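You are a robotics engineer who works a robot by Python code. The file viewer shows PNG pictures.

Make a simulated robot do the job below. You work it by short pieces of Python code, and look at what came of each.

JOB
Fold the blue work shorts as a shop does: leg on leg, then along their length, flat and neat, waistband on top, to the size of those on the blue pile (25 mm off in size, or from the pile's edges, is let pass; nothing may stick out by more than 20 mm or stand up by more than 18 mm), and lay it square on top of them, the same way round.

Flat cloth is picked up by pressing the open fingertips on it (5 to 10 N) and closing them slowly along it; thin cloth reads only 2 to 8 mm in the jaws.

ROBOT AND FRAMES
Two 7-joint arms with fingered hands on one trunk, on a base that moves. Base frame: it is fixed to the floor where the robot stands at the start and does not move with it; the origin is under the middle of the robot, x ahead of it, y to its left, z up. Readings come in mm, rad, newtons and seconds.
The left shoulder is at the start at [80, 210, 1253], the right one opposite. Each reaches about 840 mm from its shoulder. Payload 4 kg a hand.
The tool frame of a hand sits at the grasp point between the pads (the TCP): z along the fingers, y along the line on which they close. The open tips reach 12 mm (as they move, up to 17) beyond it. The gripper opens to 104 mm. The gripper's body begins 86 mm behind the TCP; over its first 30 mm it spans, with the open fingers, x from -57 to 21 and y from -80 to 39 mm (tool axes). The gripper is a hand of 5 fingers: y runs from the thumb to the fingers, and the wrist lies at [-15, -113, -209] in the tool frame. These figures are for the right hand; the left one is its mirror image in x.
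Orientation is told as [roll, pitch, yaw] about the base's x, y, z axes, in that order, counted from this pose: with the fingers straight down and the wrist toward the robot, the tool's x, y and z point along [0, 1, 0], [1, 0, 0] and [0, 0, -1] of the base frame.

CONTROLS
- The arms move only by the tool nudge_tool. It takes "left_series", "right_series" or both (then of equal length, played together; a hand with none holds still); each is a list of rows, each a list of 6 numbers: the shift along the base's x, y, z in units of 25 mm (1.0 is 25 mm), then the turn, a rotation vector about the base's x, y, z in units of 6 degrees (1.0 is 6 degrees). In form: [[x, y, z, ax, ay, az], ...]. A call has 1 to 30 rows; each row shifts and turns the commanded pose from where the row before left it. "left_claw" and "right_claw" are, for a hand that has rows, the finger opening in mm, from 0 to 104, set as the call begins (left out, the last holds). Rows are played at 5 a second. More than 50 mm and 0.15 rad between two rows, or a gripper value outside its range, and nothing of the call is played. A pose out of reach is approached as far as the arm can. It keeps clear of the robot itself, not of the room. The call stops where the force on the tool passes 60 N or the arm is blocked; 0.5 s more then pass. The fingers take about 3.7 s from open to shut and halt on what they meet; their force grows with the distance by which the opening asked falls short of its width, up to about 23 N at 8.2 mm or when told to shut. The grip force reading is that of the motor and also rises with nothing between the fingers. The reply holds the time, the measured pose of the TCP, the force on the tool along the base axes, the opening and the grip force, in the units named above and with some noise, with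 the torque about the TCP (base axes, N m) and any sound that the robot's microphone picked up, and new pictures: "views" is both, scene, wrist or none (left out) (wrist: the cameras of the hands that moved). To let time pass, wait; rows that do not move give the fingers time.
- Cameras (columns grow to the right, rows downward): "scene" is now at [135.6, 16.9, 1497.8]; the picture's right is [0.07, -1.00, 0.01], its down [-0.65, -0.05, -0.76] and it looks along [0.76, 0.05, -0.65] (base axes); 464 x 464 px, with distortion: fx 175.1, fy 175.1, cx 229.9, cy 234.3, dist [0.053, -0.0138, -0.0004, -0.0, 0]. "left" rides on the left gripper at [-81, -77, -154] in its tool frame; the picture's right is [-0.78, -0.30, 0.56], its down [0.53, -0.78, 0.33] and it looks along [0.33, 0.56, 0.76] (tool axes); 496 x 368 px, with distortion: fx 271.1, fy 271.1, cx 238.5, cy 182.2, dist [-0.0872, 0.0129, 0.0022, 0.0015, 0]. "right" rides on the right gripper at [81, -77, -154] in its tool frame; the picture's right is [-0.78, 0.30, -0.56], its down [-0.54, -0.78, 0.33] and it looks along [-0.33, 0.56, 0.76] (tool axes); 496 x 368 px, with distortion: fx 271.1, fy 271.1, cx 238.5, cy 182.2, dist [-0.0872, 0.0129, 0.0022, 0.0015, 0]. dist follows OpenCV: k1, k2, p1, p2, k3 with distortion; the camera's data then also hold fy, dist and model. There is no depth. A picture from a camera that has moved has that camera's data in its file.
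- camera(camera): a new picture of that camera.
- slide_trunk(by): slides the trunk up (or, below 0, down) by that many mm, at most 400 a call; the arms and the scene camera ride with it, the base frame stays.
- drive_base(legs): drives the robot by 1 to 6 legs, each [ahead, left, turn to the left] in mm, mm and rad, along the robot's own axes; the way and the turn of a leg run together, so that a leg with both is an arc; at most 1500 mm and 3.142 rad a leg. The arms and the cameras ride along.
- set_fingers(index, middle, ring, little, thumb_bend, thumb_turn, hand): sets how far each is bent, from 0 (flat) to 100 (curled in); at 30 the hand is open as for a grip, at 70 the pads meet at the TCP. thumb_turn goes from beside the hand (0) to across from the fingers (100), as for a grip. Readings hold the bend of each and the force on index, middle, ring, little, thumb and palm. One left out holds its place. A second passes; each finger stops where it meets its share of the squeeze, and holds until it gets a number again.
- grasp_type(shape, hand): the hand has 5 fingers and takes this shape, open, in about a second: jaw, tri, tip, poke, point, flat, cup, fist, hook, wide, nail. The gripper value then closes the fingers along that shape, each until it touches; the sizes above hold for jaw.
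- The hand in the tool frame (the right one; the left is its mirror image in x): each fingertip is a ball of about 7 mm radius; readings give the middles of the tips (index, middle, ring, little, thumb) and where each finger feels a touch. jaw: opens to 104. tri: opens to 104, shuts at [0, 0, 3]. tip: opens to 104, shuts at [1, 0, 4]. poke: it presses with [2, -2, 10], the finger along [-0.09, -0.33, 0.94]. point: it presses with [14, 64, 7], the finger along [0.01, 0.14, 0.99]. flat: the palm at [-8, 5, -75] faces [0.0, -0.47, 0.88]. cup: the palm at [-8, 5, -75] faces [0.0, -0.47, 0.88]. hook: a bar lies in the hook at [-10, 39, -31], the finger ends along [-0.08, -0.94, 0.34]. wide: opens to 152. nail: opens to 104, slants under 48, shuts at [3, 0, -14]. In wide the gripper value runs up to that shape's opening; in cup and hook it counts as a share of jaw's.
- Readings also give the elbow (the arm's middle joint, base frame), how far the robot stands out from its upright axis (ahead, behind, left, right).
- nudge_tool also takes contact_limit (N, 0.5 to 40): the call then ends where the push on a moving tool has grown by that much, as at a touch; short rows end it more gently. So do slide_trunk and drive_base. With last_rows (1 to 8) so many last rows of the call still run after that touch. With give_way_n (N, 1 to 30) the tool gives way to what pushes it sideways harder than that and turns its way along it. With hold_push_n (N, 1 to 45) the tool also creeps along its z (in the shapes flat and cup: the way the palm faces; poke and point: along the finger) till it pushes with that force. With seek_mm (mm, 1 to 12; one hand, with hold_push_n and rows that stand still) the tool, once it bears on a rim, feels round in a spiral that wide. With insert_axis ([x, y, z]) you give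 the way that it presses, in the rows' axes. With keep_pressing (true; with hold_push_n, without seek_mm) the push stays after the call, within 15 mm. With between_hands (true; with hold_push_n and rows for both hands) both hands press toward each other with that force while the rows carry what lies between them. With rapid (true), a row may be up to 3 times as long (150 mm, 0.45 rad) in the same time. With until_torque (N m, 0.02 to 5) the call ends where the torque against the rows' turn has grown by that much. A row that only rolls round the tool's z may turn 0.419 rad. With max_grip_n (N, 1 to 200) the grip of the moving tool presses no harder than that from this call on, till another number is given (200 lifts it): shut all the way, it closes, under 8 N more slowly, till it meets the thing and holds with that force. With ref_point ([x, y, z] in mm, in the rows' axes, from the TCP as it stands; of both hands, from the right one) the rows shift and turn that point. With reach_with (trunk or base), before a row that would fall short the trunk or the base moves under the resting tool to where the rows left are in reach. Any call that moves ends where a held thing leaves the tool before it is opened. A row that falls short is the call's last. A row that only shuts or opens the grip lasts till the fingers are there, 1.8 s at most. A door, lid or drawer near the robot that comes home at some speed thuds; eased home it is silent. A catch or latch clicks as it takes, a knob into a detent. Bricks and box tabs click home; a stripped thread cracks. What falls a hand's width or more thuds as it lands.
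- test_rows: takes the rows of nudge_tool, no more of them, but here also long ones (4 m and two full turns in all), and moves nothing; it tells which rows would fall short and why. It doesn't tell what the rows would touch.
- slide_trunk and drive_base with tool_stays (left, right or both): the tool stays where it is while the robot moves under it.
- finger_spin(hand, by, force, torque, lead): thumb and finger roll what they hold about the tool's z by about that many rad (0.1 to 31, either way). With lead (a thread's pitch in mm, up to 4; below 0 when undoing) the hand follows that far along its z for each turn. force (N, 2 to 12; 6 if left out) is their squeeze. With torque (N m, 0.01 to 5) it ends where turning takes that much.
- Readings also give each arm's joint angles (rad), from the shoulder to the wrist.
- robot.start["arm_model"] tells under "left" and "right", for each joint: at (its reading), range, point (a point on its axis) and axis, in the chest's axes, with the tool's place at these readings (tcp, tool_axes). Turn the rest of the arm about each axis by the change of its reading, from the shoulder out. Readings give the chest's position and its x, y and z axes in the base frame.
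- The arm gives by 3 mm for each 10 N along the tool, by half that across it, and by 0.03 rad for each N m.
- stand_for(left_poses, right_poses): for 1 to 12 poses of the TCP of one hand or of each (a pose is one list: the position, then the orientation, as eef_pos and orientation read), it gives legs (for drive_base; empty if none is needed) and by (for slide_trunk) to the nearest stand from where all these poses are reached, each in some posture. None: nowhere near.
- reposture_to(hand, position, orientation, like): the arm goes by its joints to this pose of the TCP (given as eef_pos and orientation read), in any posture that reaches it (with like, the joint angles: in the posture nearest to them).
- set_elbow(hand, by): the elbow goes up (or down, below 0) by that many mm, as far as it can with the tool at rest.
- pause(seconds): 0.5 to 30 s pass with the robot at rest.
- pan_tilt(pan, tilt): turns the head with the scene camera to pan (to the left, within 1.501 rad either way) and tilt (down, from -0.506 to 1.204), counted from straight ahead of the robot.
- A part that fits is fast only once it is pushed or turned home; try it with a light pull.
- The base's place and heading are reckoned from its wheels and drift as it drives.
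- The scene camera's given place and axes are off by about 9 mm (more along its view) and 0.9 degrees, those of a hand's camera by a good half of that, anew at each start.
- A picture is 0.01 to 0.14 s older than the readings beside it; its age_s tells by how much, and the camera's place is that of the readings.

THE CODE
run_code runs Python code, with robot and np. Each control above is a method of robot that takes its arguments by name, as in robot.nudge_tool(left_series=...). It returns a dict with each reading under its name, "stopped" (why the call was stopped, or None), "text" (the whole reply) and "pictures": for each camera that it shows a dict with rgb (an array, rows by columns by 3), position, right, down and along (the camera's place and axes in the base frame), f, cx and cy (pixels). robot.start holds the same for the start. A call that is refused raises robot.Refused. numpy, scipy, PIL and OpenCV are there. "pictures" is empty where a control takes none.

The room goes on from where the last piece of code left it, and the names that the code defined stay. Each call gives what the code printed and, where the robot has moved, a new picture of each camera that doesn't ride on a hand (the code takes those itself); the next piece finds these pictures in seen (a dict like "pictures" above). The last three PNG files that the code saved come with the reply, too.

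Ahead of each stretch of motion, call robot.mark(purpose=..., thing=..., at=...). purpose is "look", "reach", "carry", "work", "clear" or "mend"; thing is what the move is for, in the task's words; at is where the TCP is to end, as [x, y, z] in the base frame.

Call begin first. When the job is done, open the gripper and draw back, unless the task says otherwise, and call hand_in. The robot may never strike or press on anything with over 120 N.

Request:
begin()

```text
The code runs in /workdir/runs/start0.
time_s: 0.0
left_eef_pos: [425.8, 232.3, 1034.2]
left_orientation: [-0.005, -0.002, 0.0]
left_force: [0.0, 0.0, 0.0]
left_moment: [0.0, 0.0, 0.0]
left_finger_gap: 103.7
left_finger_force: 0.1
left_shape: jaw
left_bend: [30.0, 30.0, 30.0, 30.0, 30.0, 97.0]
left_finger forces: [0.0, 0.1, 0.0, 0.0, 0.0, 0.1]
left_fingertips: [[-5.9, 58.1, 2.9], [10.7, 59.4, 4.0], [28.4, 59.8, -0.1], [43.6, 57.1, -18.6], [-0.6, -58.6, 1.7]]
left_joint angles: [1.15, 0.901, -1.234, 2.241, 0.681, -1.709, 0.649]
left_elbow: [157.0, 429.0, 1062.0]
right_eef_pos: [484.1, -95.5, 1020.6]
right_orientation: [-0.002, 0.0, 0.0]
right_force: [0.0, 0.0, 0.0]
right_moment: [0.0, 0.0, 0.0]
right_finger_gap: 103.7
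right_finger_force: 0.0
right_shape: jaw
right_bend: [30.0, 30.0, 30.0, 30.0, 30.0, 97.0]
right_finger forces: [0.0, 0.1, 0.0, 0.0, 0.0, 0.1]
right_fingertips: [[6.3, 58.0, 2.7], [-10.5, 59.1, 4.3], [-28.2, 59.5, -0.3], [-42.6, 57.1, -19.3], [-0.6, -58.9, 2.1]]
right_joint angles: [-0.918, 0.634, 0.744, 1.974, -0.494, -1.726, -0.129]
right_elbow: [170.0, -70.0, 1003.0]
trunk travel left (down, up): [-628.0, 212.0]
robot x, y, heading: [0.4, 0.8, -0.003]
stands out: [560.0, 270.0, 510.0, 290.0]
chest position: [9.2, 8.3, 1255.6]
chest axes: [[1.0, -0.0001, -0.0073], [0.0, 1.0, -0.0067], [0.0073, 0.0067, 1.0]]
head pan, tilt: [0.073, 0.696]
at 0 s; pictures: scene
```

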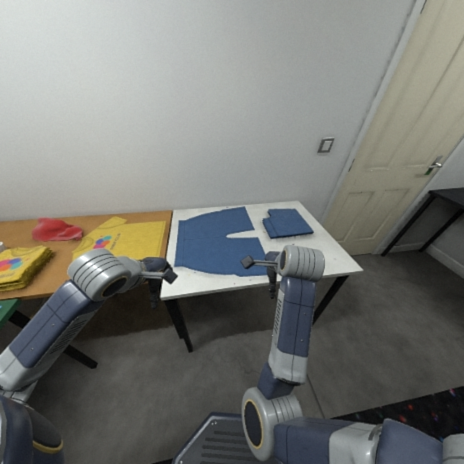

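```python
import numpy as np, cv2
from PIL import Image
print(robot.start.keys())
print(robot.start['text'] if 'text' in robot.start else '')
p=robot.start['pictures']['scene']
print({k:v for k,v in p.items() if k!='rgb'})
im=Image.fromarray(p['rgb'])
im.crop((140,180,380,320)).resize((1440,840),Image.BICUBIC).save('s0.png')
for c in ['left','right']:
    r=robot.camera(camera=c)
    q=r['pictures'][c]
    print({k:v for k,v in q.items() if k!='rgb'})
    Image.fromarray(q['rgb']).resize((992,736),Image.BICUBIC).save(c+'0.png')
print(robot.start['arm_model'])
```

```text
dict_keys(['stopped', 'text', 'time_s', 'left_eef_pos', 'left_orientation', 'left_force', 'left_moment', 'left_finger_gap', 'left_finger_force', 'left_shape', 'left_bend', 'left_finger forces', 'left_fingertips', 'left_joint angles', 'left_elbow', 'right_eef_pos', 'right_orientation', 'right_force', 'right_moment', 'right_finger_gap', 'right_finger_force', 'right_shape', 'right_bend', 'right_finger forces', 'right_fingertips', 'right_joint angles', 'right_elbow', 'trunk travel left (down, up)', 'robot x, y, heading', 'stands out', 'chest position', 'chest axes', 'head pan, tilt', 'pictures', 'arm_model'])
time_s: 0.0
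left_eef_pos: [425.8, 232.3, 1034.2]
left_orientation: [-0.005, -0.002, 0.0]
left_force: [0.0, 0.0, 0.0]
left_moment: [0.0, 0.0, 0.0]
left_finger_gap: 103.7
left_finger_force: 0.1
left_shape: jaw
left_bend: [30.0, 30.0, 30.0, 30.0, 30.0, 97.0]
left_finger forces: [0.0, 0.1, 0.0, 0.0, 0.0, 0.1]
left_fingertips: [[-5.9, 58.1, 2.9], [10.7, 59.4, 4.0], [28.4, 59.8, -0.1], [43.6, 57.1, -18.6], [-0.6, -58.6, 1.7]]
left_joint angles: [1.15, 0.901, -1.234, 2.241, 0.681, -1.709, 0.649]
left_elbow: [157.0, 429.0, 1062.0]
right_eef_pos: [484.1, -95.5, 1020.6]
right_orientation: [-0.002, 0.0, 0.0]
right_force: [0.0, 0.0, 0.0]
right_moment: [0.0, 0.0, 0.0]
right_finger_gap: 103.7
right_finger_force: 0.0
right_shape: jaw
right_bend: [30.0, 30.0, 30.0, 30.0, 30.0, 97.0]
right_finger forces: [0.0, 0.1, 0.0, 0.0, 0.0, 0.1]
right_fingertips: [[6.3, 58.0, 2.7], [-10.5, 59.1, 4.3], [-28.2, 59.5, -0.3], [-42.6, 57.1, -19.3], [-0.6, -58.9, 2.1]]
right_joint angles: [-0.918, 0.634, 0.744, 1.974, -0.494, -1.726, -0.129]
right_elbow: [170.0, -70.0, 1003.0]
trunk travel left (down, up): [-628.0, 212.0]
robot x, y, heading: [0.4, 0.8, -0.003]
stands out: [560.0, 270.0, 510.0, 290.0]
chest position: [9.2, 8.3, 1255.6]
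chest axes: [[1.0, -0.0001, -0.0073], [0.0, 1.0, -0.0067], [0.0073, 0.0067, 1.0]]
head pan, tilt: [0.073, 0.696]
{'position': array([ 135.6,   16.9, 1497.8]), 'right': array([ 0.0726, -0.9973,  0.0061]), 'down': array([-0.6454, -0.0516, -0.7621]), 'along': array([ 0.7604,  0.0514, -0.6474]), 'f': 175.1, 'cx': 229.9, 'cy': 234.3, 'fy': 175.1, 'dist': array([ 0.053 , -0.0138, -0.0004, -0.    ,  0.    ]), 'model': 'radial', 'age_s': 0.048}
{'position': array([ 348.6,  151.9, 1188.2]), 'right': array([-0.2953, -0.78  , -0.5518]), 'down': array([-0.7764,  0.5325, -0.3372]), 'along': array([ 0.5569,  0.3288, -0.7628]), 'f': 271.1, 'cx': 238.5, 'cy': 182.2, 'fy': 271.1, 'dist': array([-0.0872,  0.0129,  0.0022,  0.0015,  0.    ]), 'model': 'radial', 'age_s': 0.034}
{'position': array([ 407.3,  -14.1, 1174.8]), 'right': array([ 0.2958, -0.7739,  0.56  ]), 'down': array([-0.7769, -0.5361, -0.3304]), 'along': array([ 0.5559, -0.3373, -0.7597]), 'f': 271.1, 'cx': 238.5, 'cy': 182.2, 'fy': 271.1, 'dist': array([-0.0872,  0.0129,  0.0022,  0.0015,  0.    ]), 'model': 'radial', 'age_s': 0.036}
{'left': {'at': [1.15087, 0.90042, -1.23482, 2.241, 0.68085, -1.7092, 0.64909], 'range': [[-1.8675, 1.8675], [-1.15192, 2.16421], [-2.56563, 2.56563], [0.03491, 2.56563], [-2.86234, 2.86234], [-2.00713, 2.00713], [-3.00197, 3.00197]], 'point': [[70.3, 201.2, 69.7], [70.8, 201.7, -0.3], [100.0, 266.4, -55.5], [149.2, 421.5, -189.8], [184.0, 354.8, -127.0], [293.8, 231.7, -6.9], [336.8, 232.2, -62.2]], 'axis': [[-0.0073, -0.0067, 1.0], [0.9131, -0.4078, 0.004], [-0.324, -0.7196, 0.6142], [0.0673, -0.6651, -0.7437], [-0.5382, 0.6034, -0.5884], [-0.4764, -0.7937, -0.3781], [-0.6143, -0.0071, 0.789]], 'slides': [False, False, False, False, False, False, False], 'tcp': [410.6, 218.6, -214.5], 'tool_axes':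 [[-0.0007, 1.0, 0.0085], [0.9999, 0.0006, 0.0158], [0.0158, 0.0085, -0.9998]]}, 'right': {'at': [-0.91717, 0.63321, 0.74334, 1.97467, -0.49375, -1.72561, -0.12863], 'range': [[-1.8675, 1.8675], [-1.15192, 2.16421], [-2.56563, 2.56563], [0.03491, 2.56563], [-2.86234, 2.86234], [-2.00713, 2.00713], [-3.00197, 3.00197]], 'point': [[70.4, -218.8, 66.9], [70.9, -218.3, -3.1], [103.8, -175.6, -75.1], [162.7, -76.9, -252.0], [214.1, -99.0, -171.5], [352.7, -126.4, -24.3], [395.6, -125.8, -79.6]], 'axis': [[0.0073, 0.0067, -1.0], [0.7939, -0.608, 0.0018], [0.3657, 0.4752, -0.8003], [0.2558, -0.8781, -0.4045], [0.6792, -0.1345, 0.7216], [-0.1008, -0.9908, -0.0898], [0.6136, 0.0092, -0.7896]], 'slides': [False, False, False, False, False, False, False], 'tcp': [469.2, -109.1, -231.6], 'tool_axes': [[-0.0005, 0.9999, 0.0112], [0.9999, 0.0003, 0.0148], [0.0148, 0.0113, -0.9998]]}}
at 0 s; pictures: s0.png, left0.png, right0.png
```

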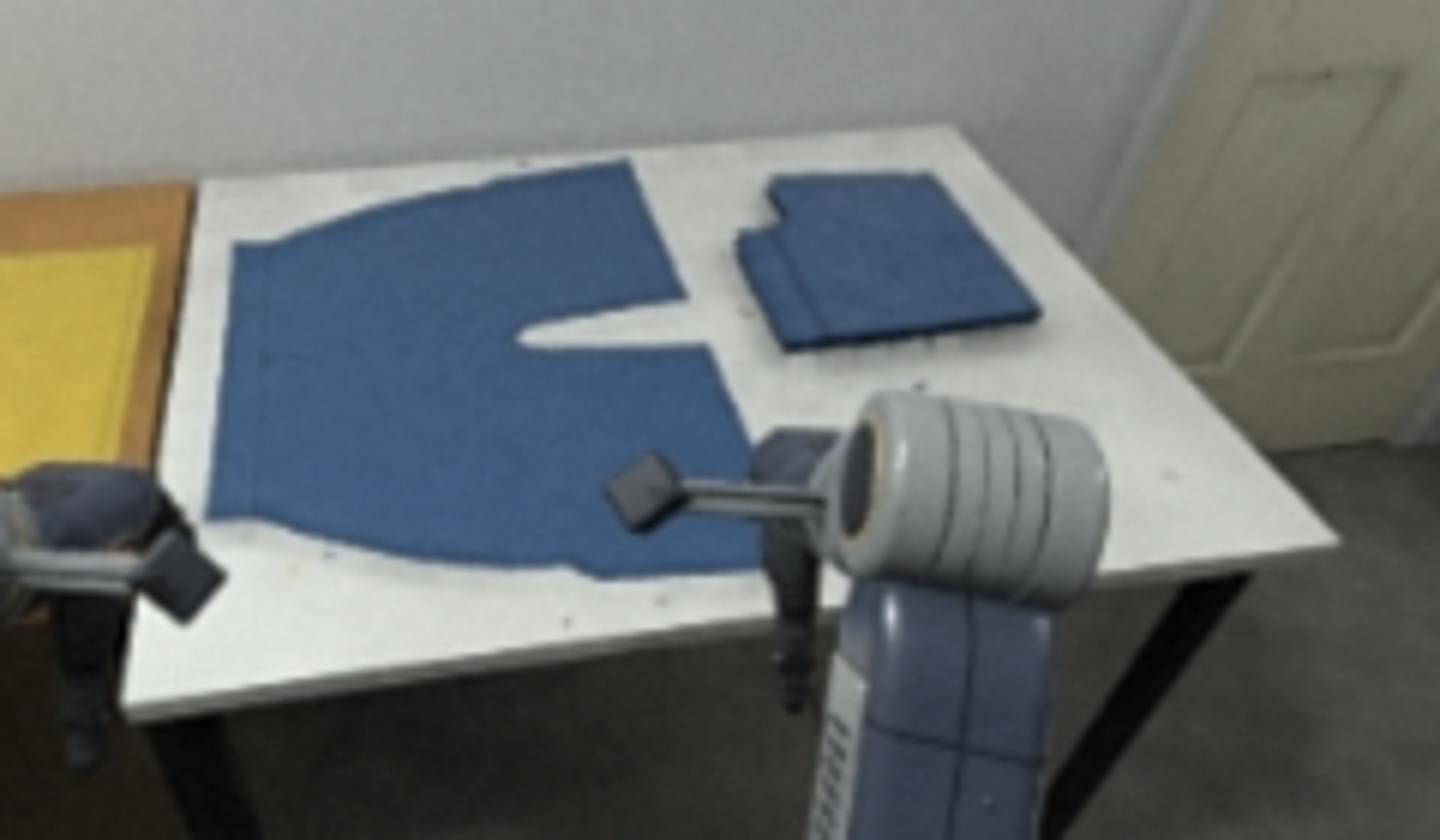

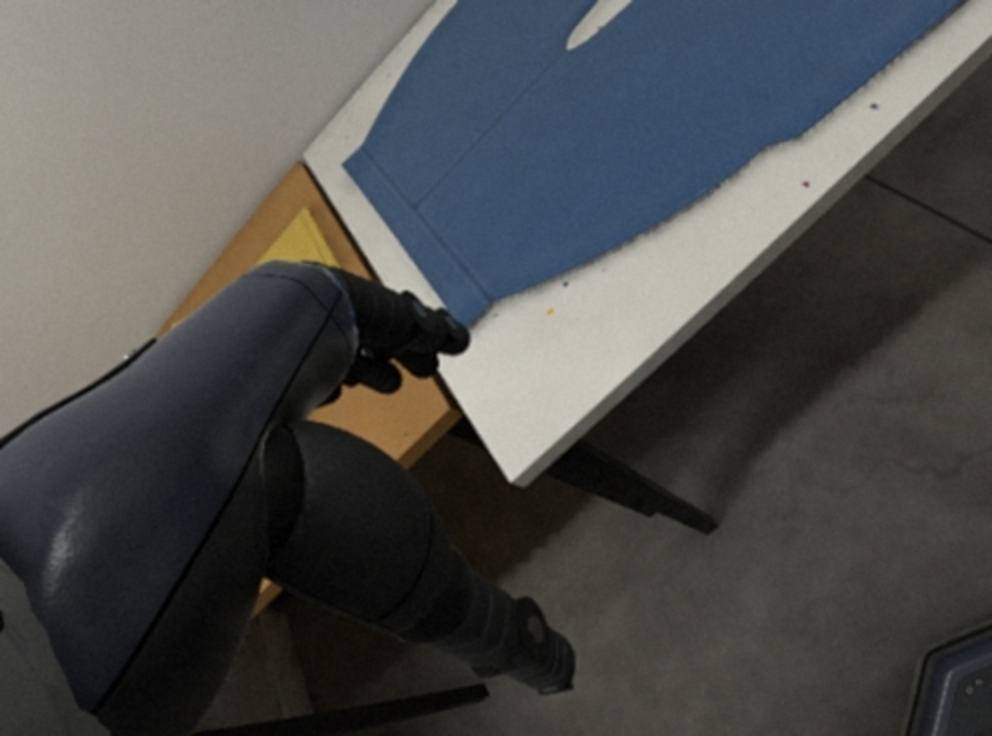

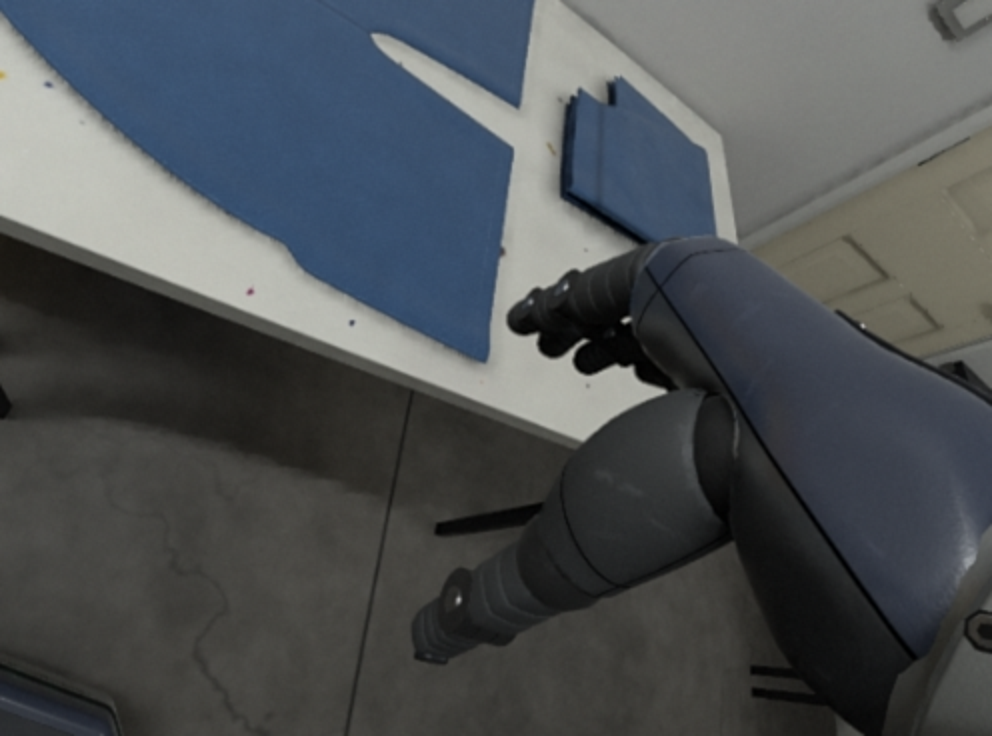

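```python
def K(p): return np.array([[p['f'],0,p['cx']],[0,p.get('fy',p['f']),p['cy']],[0,0,1]])
def Rm(p):
    R=np.array([p['right'],p['down'],p['along']],float)
    U,_,Vt=np.linalg.svd(R); return U@Vt
def ray(p,uv):
    n=cv2.undistortPointsIter(np.array([[uv]],float),K(p),np.array(p['dist'],float),None,None,(3,100,1e-9))[0,0]
    d=Rm(p).T@np.array([n[0],n[1],1]); return np.array(p['position'],float),d/np.linalg.norm(d)
def hit(p,uv,z):
    o,d=ray(p,uv); return o+d*(z-o[2])/d[2]
def tri(obs):
    A=np.zeros((3,3));b=np.zeros(3);rs=[]
    for p,uv in obs:
        o,d=ray(p,uv);M=np.eye(3)-np.outer(d,d);A+=M;b+=M@o;rs.append((o,M))
    x=np.linalg.solve(A,b); return x,[np.linalg.norm(M@(x-o)) for o,M in rs]
def proj(p,P):
    P=np.atleast_2d(np.array(P,float))
    c=(P-np.array(p['position']))@Rm(p).T
    x=c[:,0]/c[:,2];y=c[:,1]/c[:,2];r2=x*x+y*y
    k1,k2,p1,p2,k3=p['dist']
    g=1+k1*r2+k2*r2**2+k3*r2**3
    xd=x*g+2*p1*x*y+p2*(r2+2*x*x);yd=y*g+p1*(r2+2*y*y)+2*p2*x*y
    uv=np.stack([p['f']*xd+p['cx'],p.get('fy',p['f'])*yd+p['cy']],1)
    uv[(c[:,2]<=0)|(r2>3.5)]=-100
    return uv
def ortho(p,z,xr=(550,1350),yr=(-700,450),s=1.0,grid=True):
    xs=np.arange(xr[1],xr[0],-1/s);ys=np.arange(yr[1],yr[0],-1/s)
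    X,Y=np.meshgrid(xs,ys,indexing='ij')
    uv=proj(p,np.stack([X.ravel(),Y.ravel(),np.full(X.size,z)],1)).astype(np.float32)
    im=cv2.remap(np.ascontiguousarray(p['rgb']),uv[:,0].reshape(X.shape),uv[:,1].reshape(X.shape),cv2.INTER_CUBIC)
    if grid:
        ov=im.copy()
        for x in range(int(np.ceil(xr[0]/50)*50),xr[1],50):
            r=int((xr[1]-x)*s);cv2.line(ov,(0,r),(ov.shape[1],r),(255,255,0) if x%100==0 else (255,160,160),1)
        for y in range(int(np.ceil(yr[0]/50)*50),yr[1],50):
            c=int((yr[1]-y)*s);cv2.line(ov,(c,0),(c,ov.shape[0]),(255,255,0) if y%100==0 else (255,160,160),1)
        im=cv2.addWeighted(im,0.75,ov,0.25,0)
        for x in range(int(np.ceil(xr[0]/100)*100),xr[1],100):
            cv2.putText(im,str(x),(2,int((xr[1]-x)*s)-2),0,0.45,(255,0,0),1)
        for y in range(int(np.ceil(yr[0]/100)*100),yr[1],100):
            cv2.putText(im,str(y),(int((yr[1]-y)*s)+2,12),0,0.45,(255,0,0),1)
    return im
def save(im,n): Image.fromarray(im).save(n)
L0=robot.camera(camera='left')['pictures']['left'];R0=robot.camera(camera='right')['pictures']['right'];S0=robot.camera(camera='scene')['pictures']['scene']
h=lambda u,v:((u+.5)/2-.5,(v+.5)/2-.5)
for n,a,b in [('crotch',(568,48),(372,35)),('pink',(806,184),(250,291)),('blue',(874,106),(352,323)),('yel',(550,312),(2,75)),('b2',(566,284),(48,84))]:
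    print(n,tri([(L0,h(*a)),(R0,h(*b))]))
s=lambda u,v:(140+(u+.5)/6-.5,180+(v+.5)/6-.5)
print(tri([(S0,s(518,340)),(R0,h(372,35)),(L0,h(568,48))]))
print(tri([(S0,s(567,622)),(R0,h(250,291)),(L0,h(806,184))]))
```

```text
crotch (array([946.40495847,  74.06599123, 800.54970103]), [np.float64(10.151451642781378), np.float64(10.151451642781366)])
pink (array([614.75402757,  11.94640673, 790.73159937]), [np.float64(8.037514236228395), np.float64(8.037514236228363)])
blue (array([642.5611339 , -66.38261353, 788.06389603]), [np.float64(8.262357194604471), np.float64(8.262357194604325)])
yel (array([655.06657247, 240.17593394, 785.47528099]), [np.float64(7.47480170684655), np.float64(7.4748017068467405)])
b2 (array([667.14169554, 213.51475843, 791.12416746]), [np.float64(7.479581438091436), np.float64(7.479581438091509)])
(array([915.55542891,  80.13663903, 819.95388028]), [np.float64(13.066275261170889), np.float64(15.584601417139123), np.float64(9.378174960176347)])
(array([605.68154723,  18.5395344 , 805.11323885]), [np.float64(9.091251160768692), np.float64(10.802060898755153), np.float64(8.598638639487973)])
at 0 s; pictures: none, as the robot has not moved
```

```python
save(ortho(S0,795),'a.png');save(ortho(L0,795),'b.png');save(ortho(R0,795),'c.png')
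```

```text
at 0 s; pictures: a.png, b.png, c.png
```

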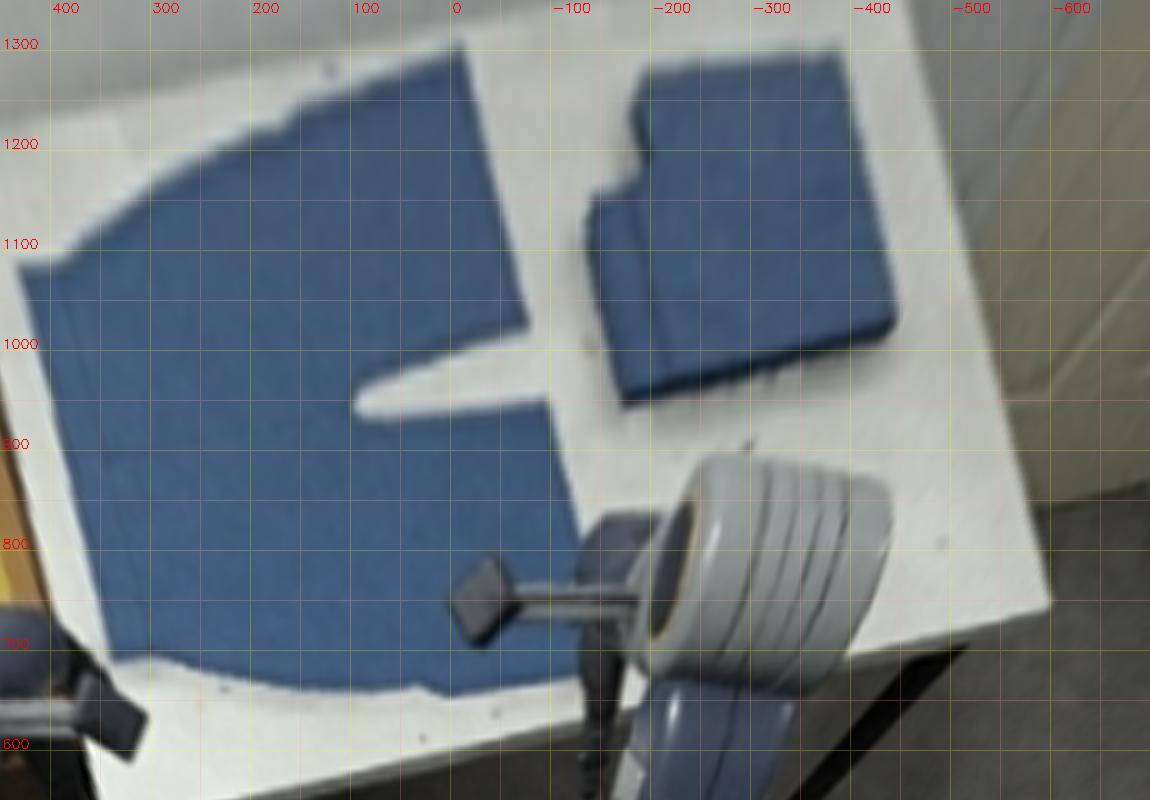

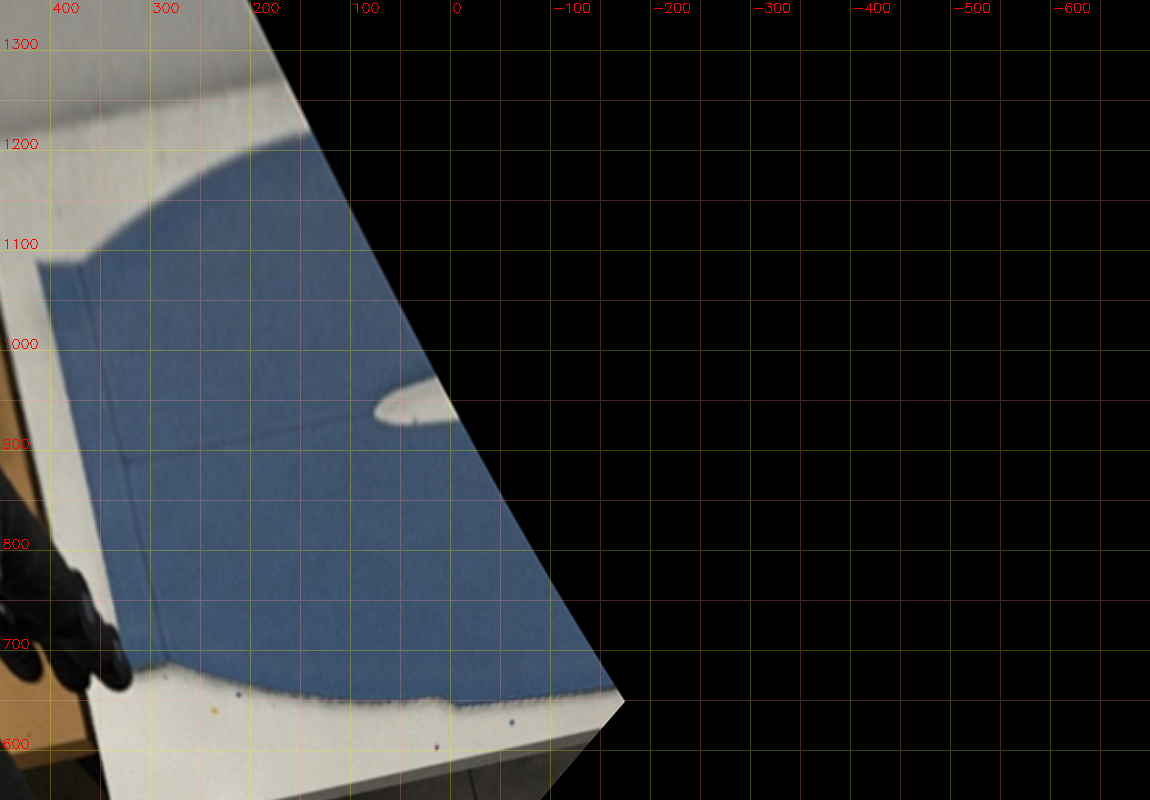

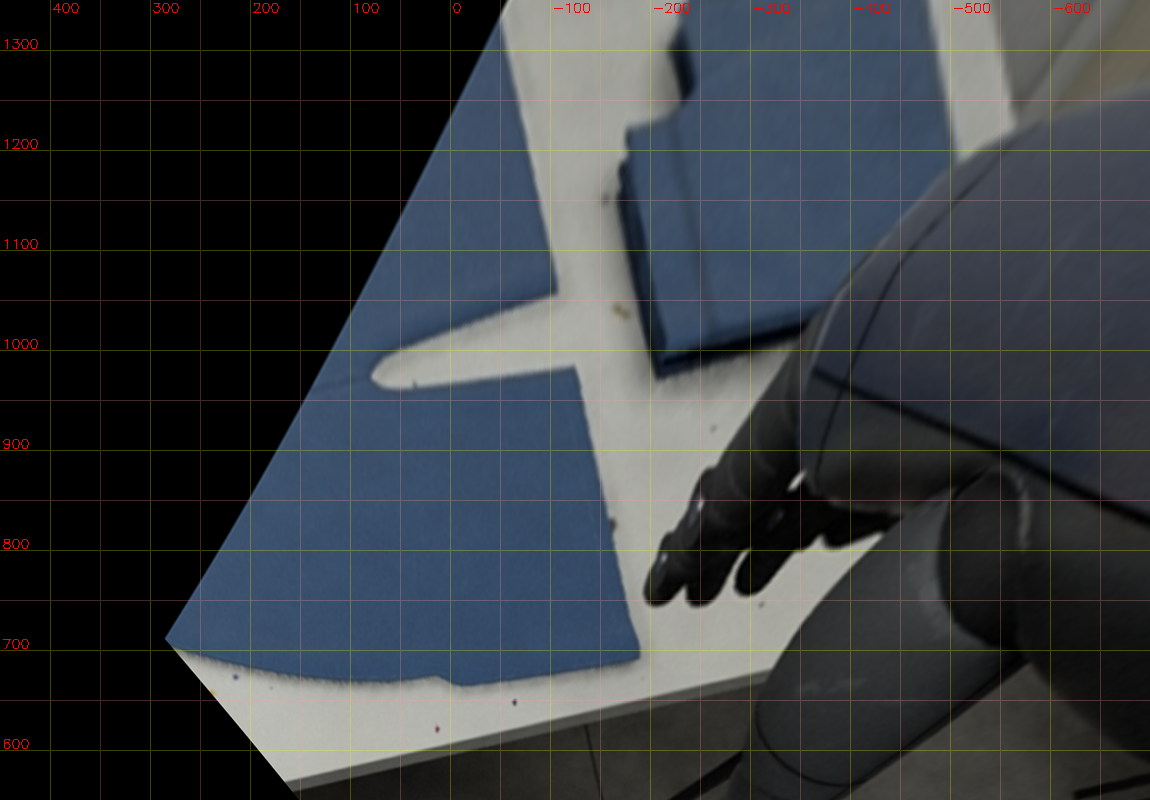

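```python
Image.fromarray(S0['rgb']).resize((1392,1392),Image.BICUBIC).save('a.png')
g=lambda im,ga=0.55:(255*(im/255.)**ga).astype(np.uint8)
save(g(ortho(S0,0,xr=(-300,1800),yr=(-1800,900),s=0.5)),'b.png')
save(np.vstack([g(L0['rgb']),g(R0['rgb'])]).repeat(2,0).repeat(2,1),'c.png')
```

```text
at 0 s; pictures: a.png, b.png, c.png
```

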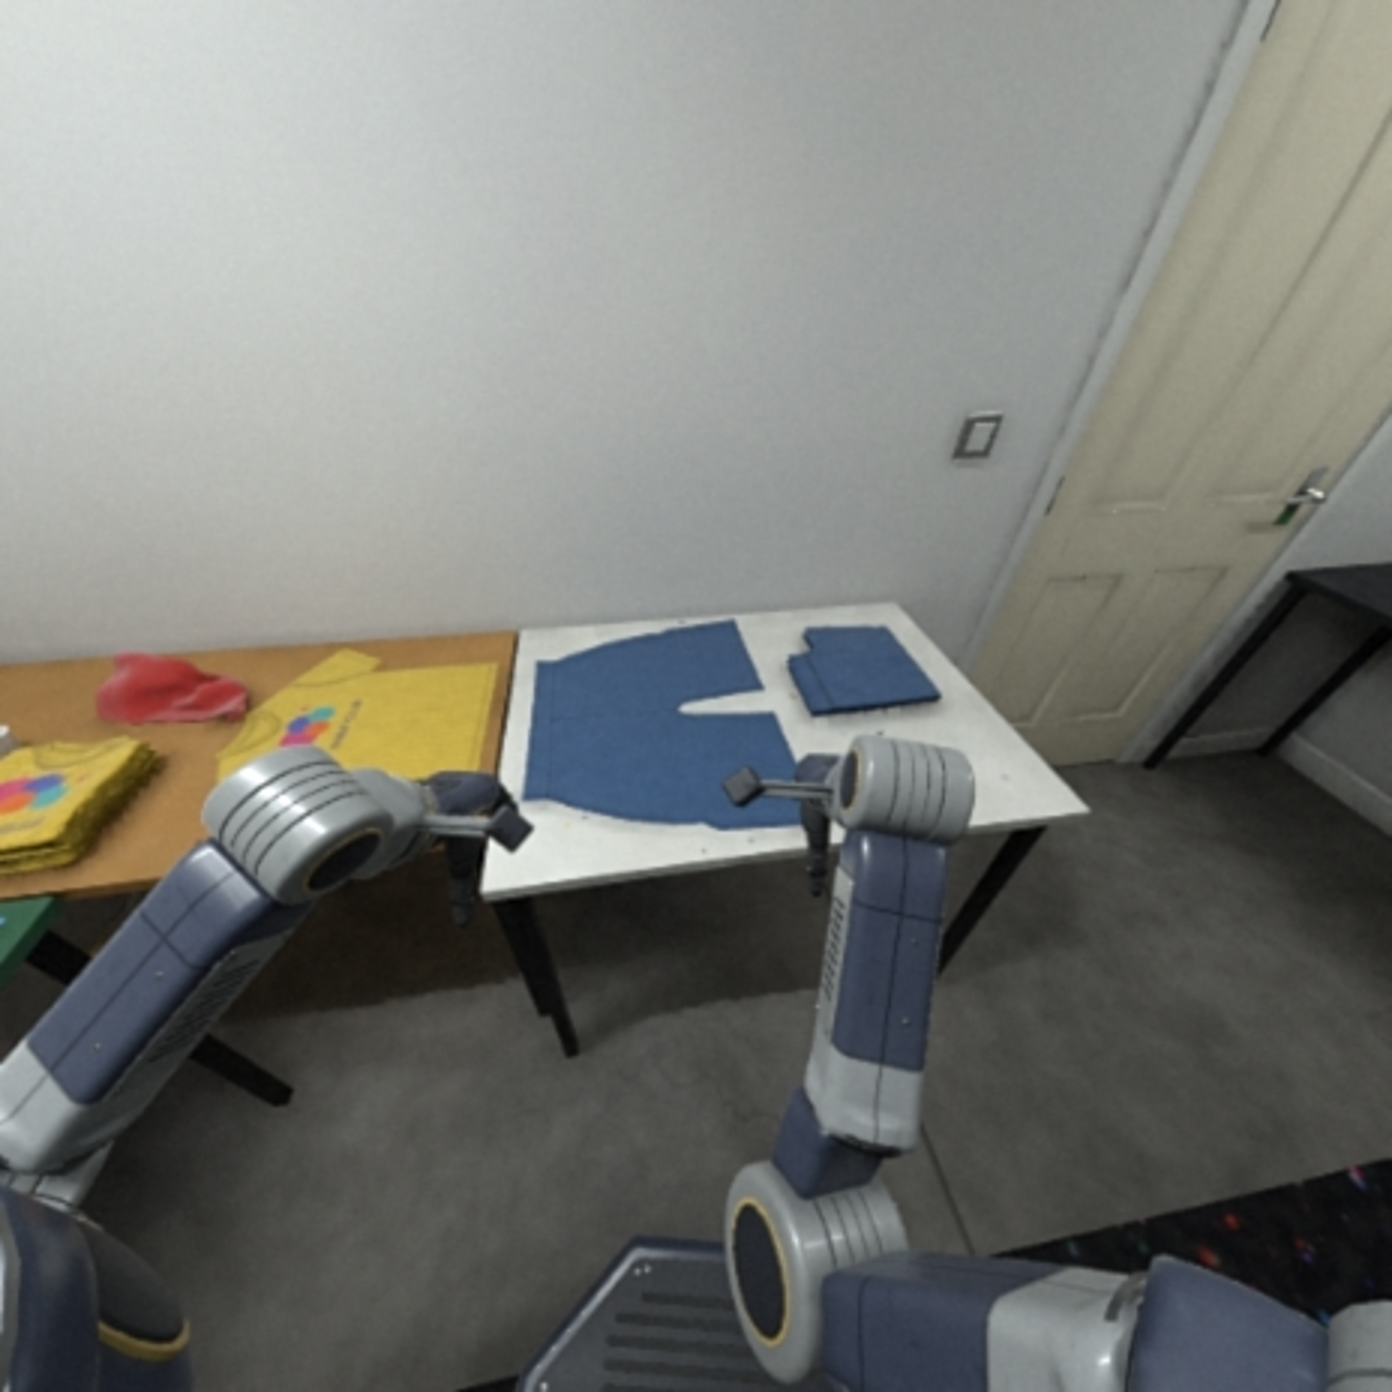

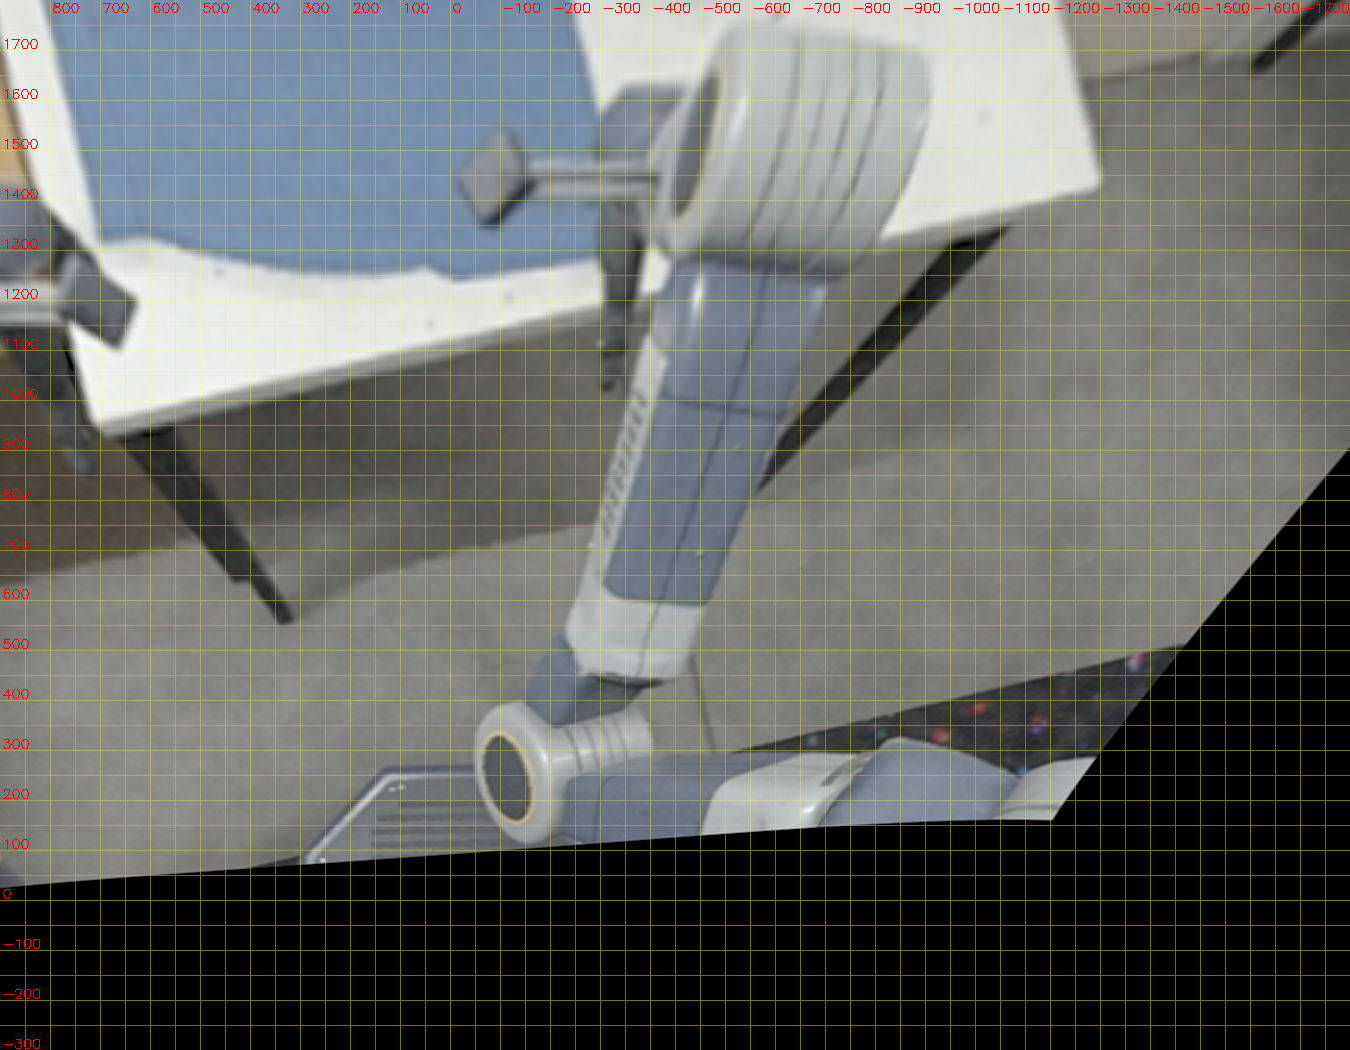

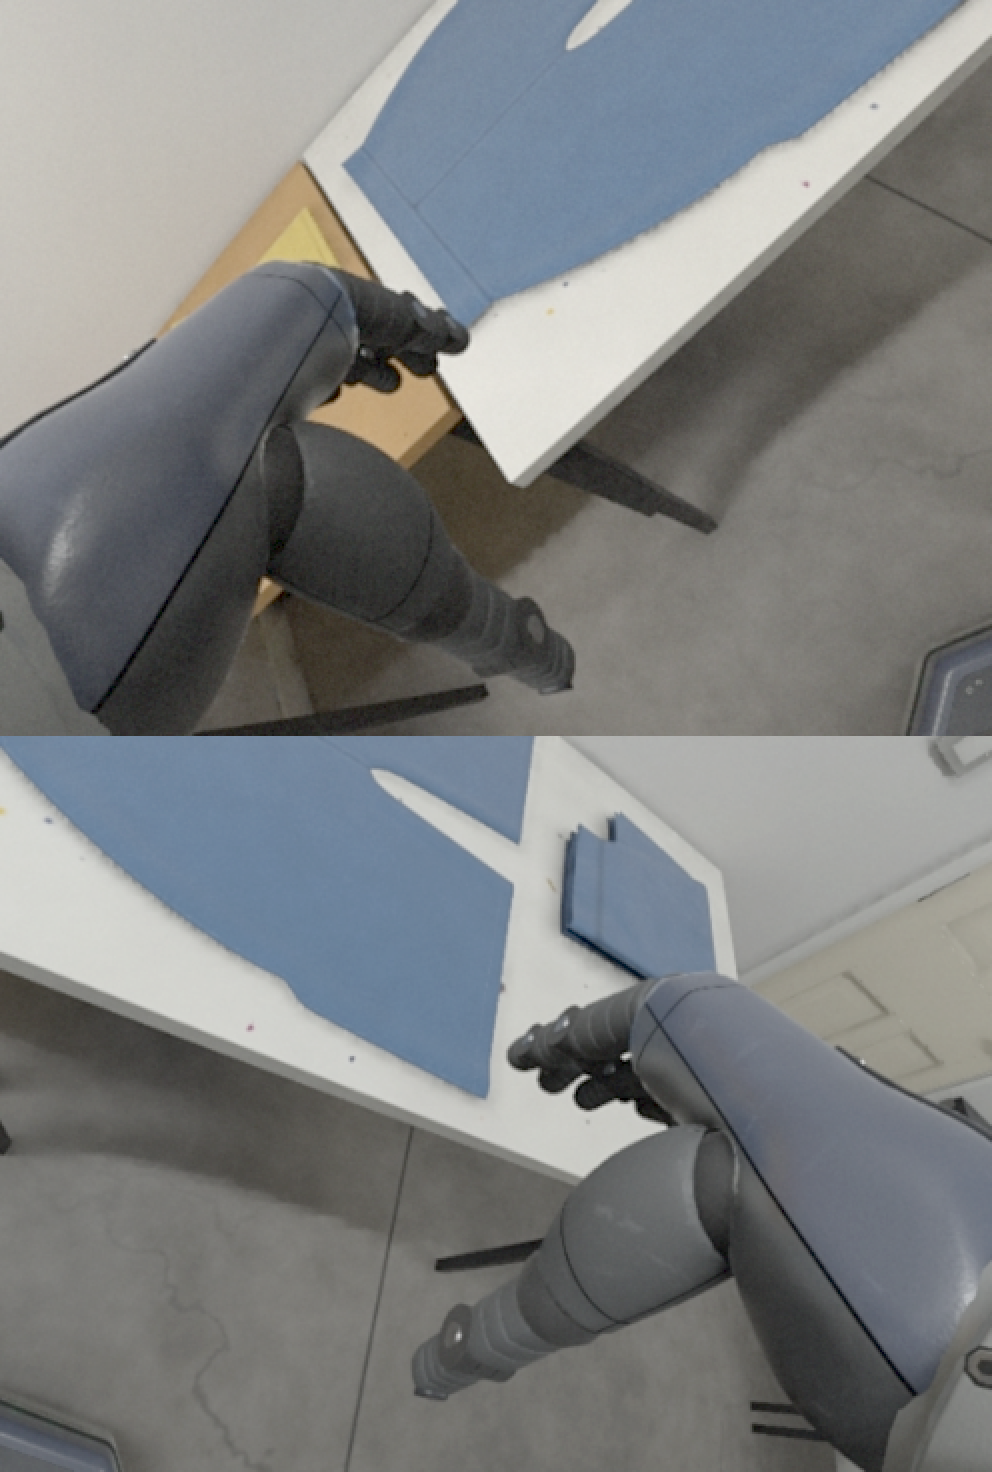

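```python
robot.mark(purpose="look",thing="blue work shorts",at=[484,-95,1020])
r=robot.pan_tilt(pan=0.0,tilt=1.1)
S1=r['pictures']['scene'];print({k:v for k,v in S1.items() if k!='rgb'})
save(cv2.resize(g(S1['rgb'],0.7),None,fx=3,fy=3,interpolation=cv2.INTER_CUBIC),'a.png')
save(ortho(S1,795,xr=(450,1400)),'b.png')
```

```text
{'position': array([ 109.7,    9.7, 1464.6]), 'right': array([-5.0e-04, -1.0e+00,  6.7e-03]), 'down': array([-0.894 , -0.0026, -0.4481]), 'along': array([ 0.4481, -0.0062, -0.894 ]), 'f': 175.1, 'cx': 229.9, 'cy': 234.3, 'fy': 175.1, 'dist': array([ 0.053 , -0.0138, -0.0004, -0.    ,  0.    ]), 'model': 'radial', 'age_s': 0.049}
at 1 s; pictures: scene, a.png, b.png
```

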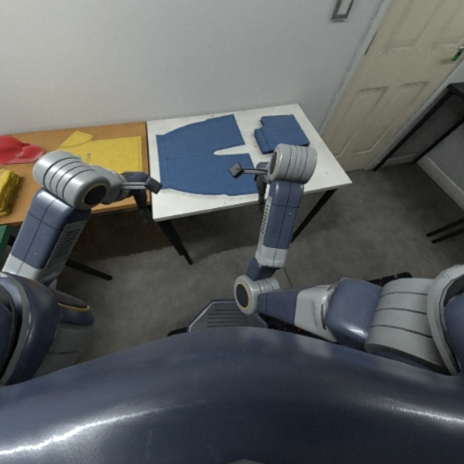

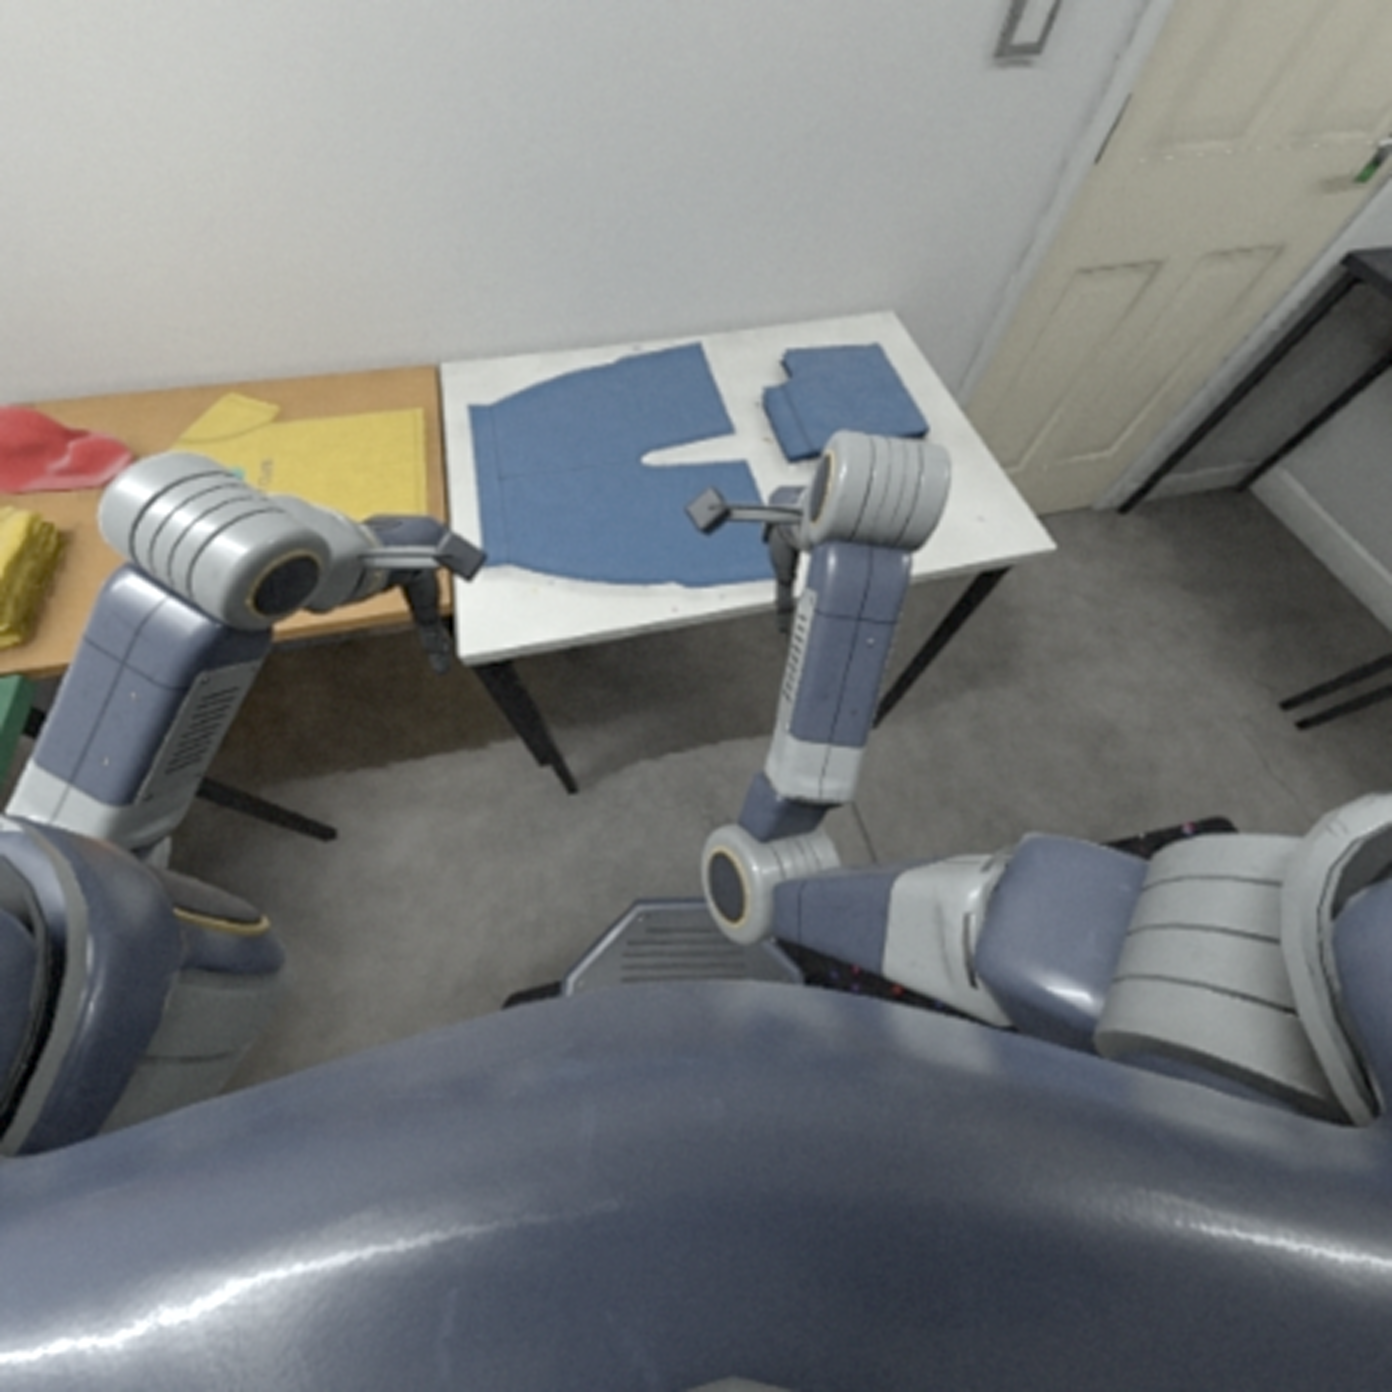

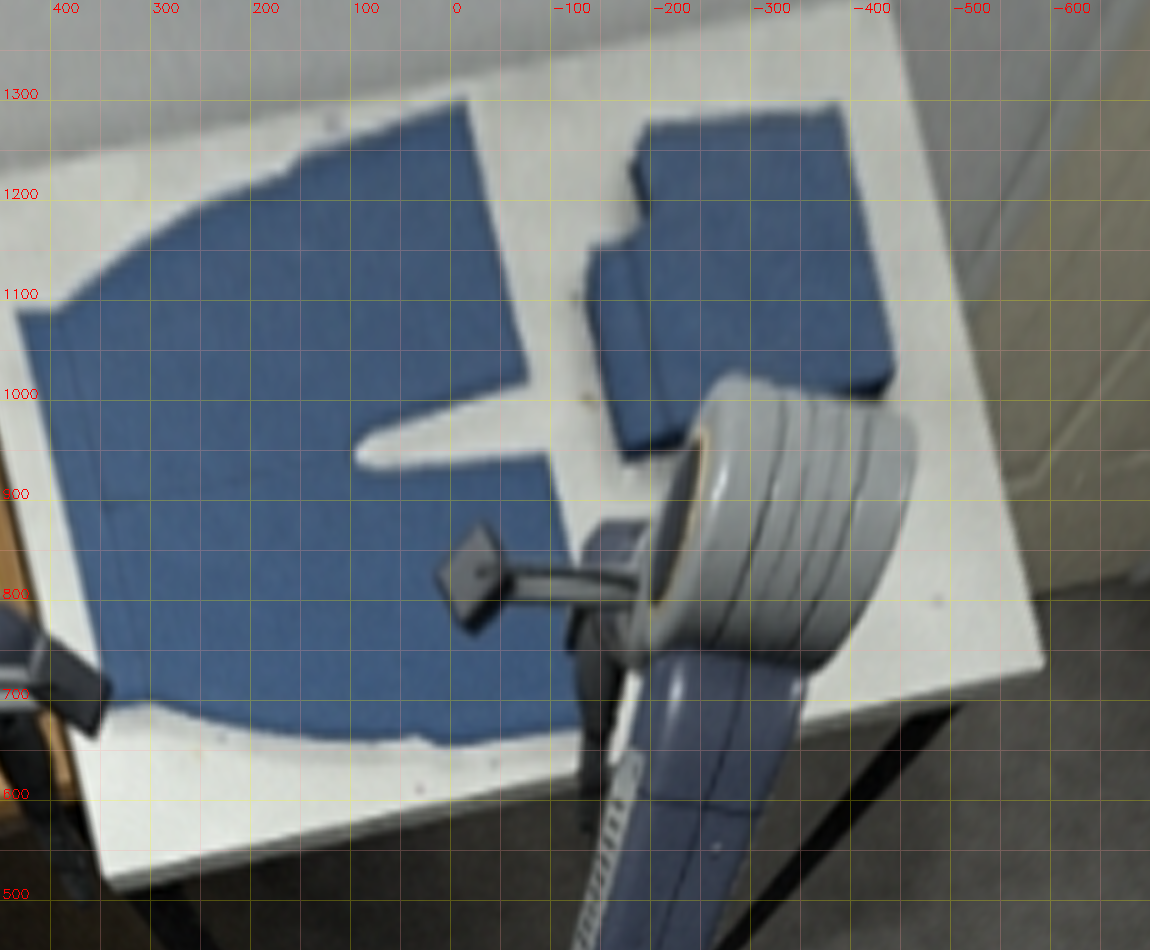

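```python
from scipy.spatial.transform import Rotation as Rot
from scipy.optimize import least_squares
AM=robot.start['arm_model']
R0t=np.array([[0,1,0],[1,0,0],[0,0,-1.]]).T
def ori2R(o): return Rot.from_euler('xyz',o).as_matrix()@R0t
def R2ori(R): return Rot.from_matrix(R@R0t.T).as_euler('xyz')
def fk(hand,q,allp=False):
    m=AM[hand];R=np.eye(3);t=np.zeros(3);pts=[];axs=[]
    for i in range(7):
        a=np.array(m['axis'][i]);a/=np.linalg.norm(a);p=np.array(m['point'][i])
        pts.append(R@p+t);axs.append(R@a)
        Ri=Rot.from_rotvec(a*(q[i]-m['at'][i])).as_matrix()
        t=R@(p-Ri@p)+t;R=R@Ri
    P=R@np.array(m['tcp'])+t;T=R@np.array(m['tool_axes']).T
    return (P,T,np.array(pts),np.array(axs)) if allp else (P,T)
st=robot.start
C=np.array(st['chest axes']).T;cp=np.array(st['chest position'])
for hnd in ['left','right']:
    P,T=fk(hnd,st[hnd+'_joint angles']);print(C@P+cp,st[hnd+'_eef_pos'],(C@T).round(3))
# zoomed crops for picking marks
def crop(p,box,k,ga=1):
    x0,y0,x1,y1=box
    return cv2.resize(g(p['rgb'][y0:y1,x0:x1],ga),None,fx=k,fy=k,interpolation=cv2.INTER_CUBIC)
def avg(cam,n=6):
    ps=[robot.camera(camera=cam)['pictures'][cam] for _ in range(n)]
    p=dict(ps[-1]);p['rgb']=np.mean([q['rgb'].astype(float) for q in ps],0).round().astype(np.uint8);return p
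S1=avg('scene');L0=avg('left',3);R0=avg('right',3)
save(crop(S1,(135,90,365,235),6),'a.png');save(crop(L0,(130,0,496,280),4,.8),'b.png');save(crop(R0,(0,0,380,280),4,.8),'c.png')
```

```text
[ 418.42914439  225.30517142 1036.93042336] [425.8, 232.3, 1034.2] [[-0.     1.     0.009]
 [ 1.     0.     0.002]
 [ 0.002  0.009 -1.   ]]
[ 476.6466363  -102.05151248 1021.23724928] [484.1, -95.5, 1020.6] [[-0.001  1.     0.007]
 [ 1.     0.001  0.005]
 [ 0.005  0.007 -1.   ]]
at 1 s; pictures: a.png, b.png, c.png
```

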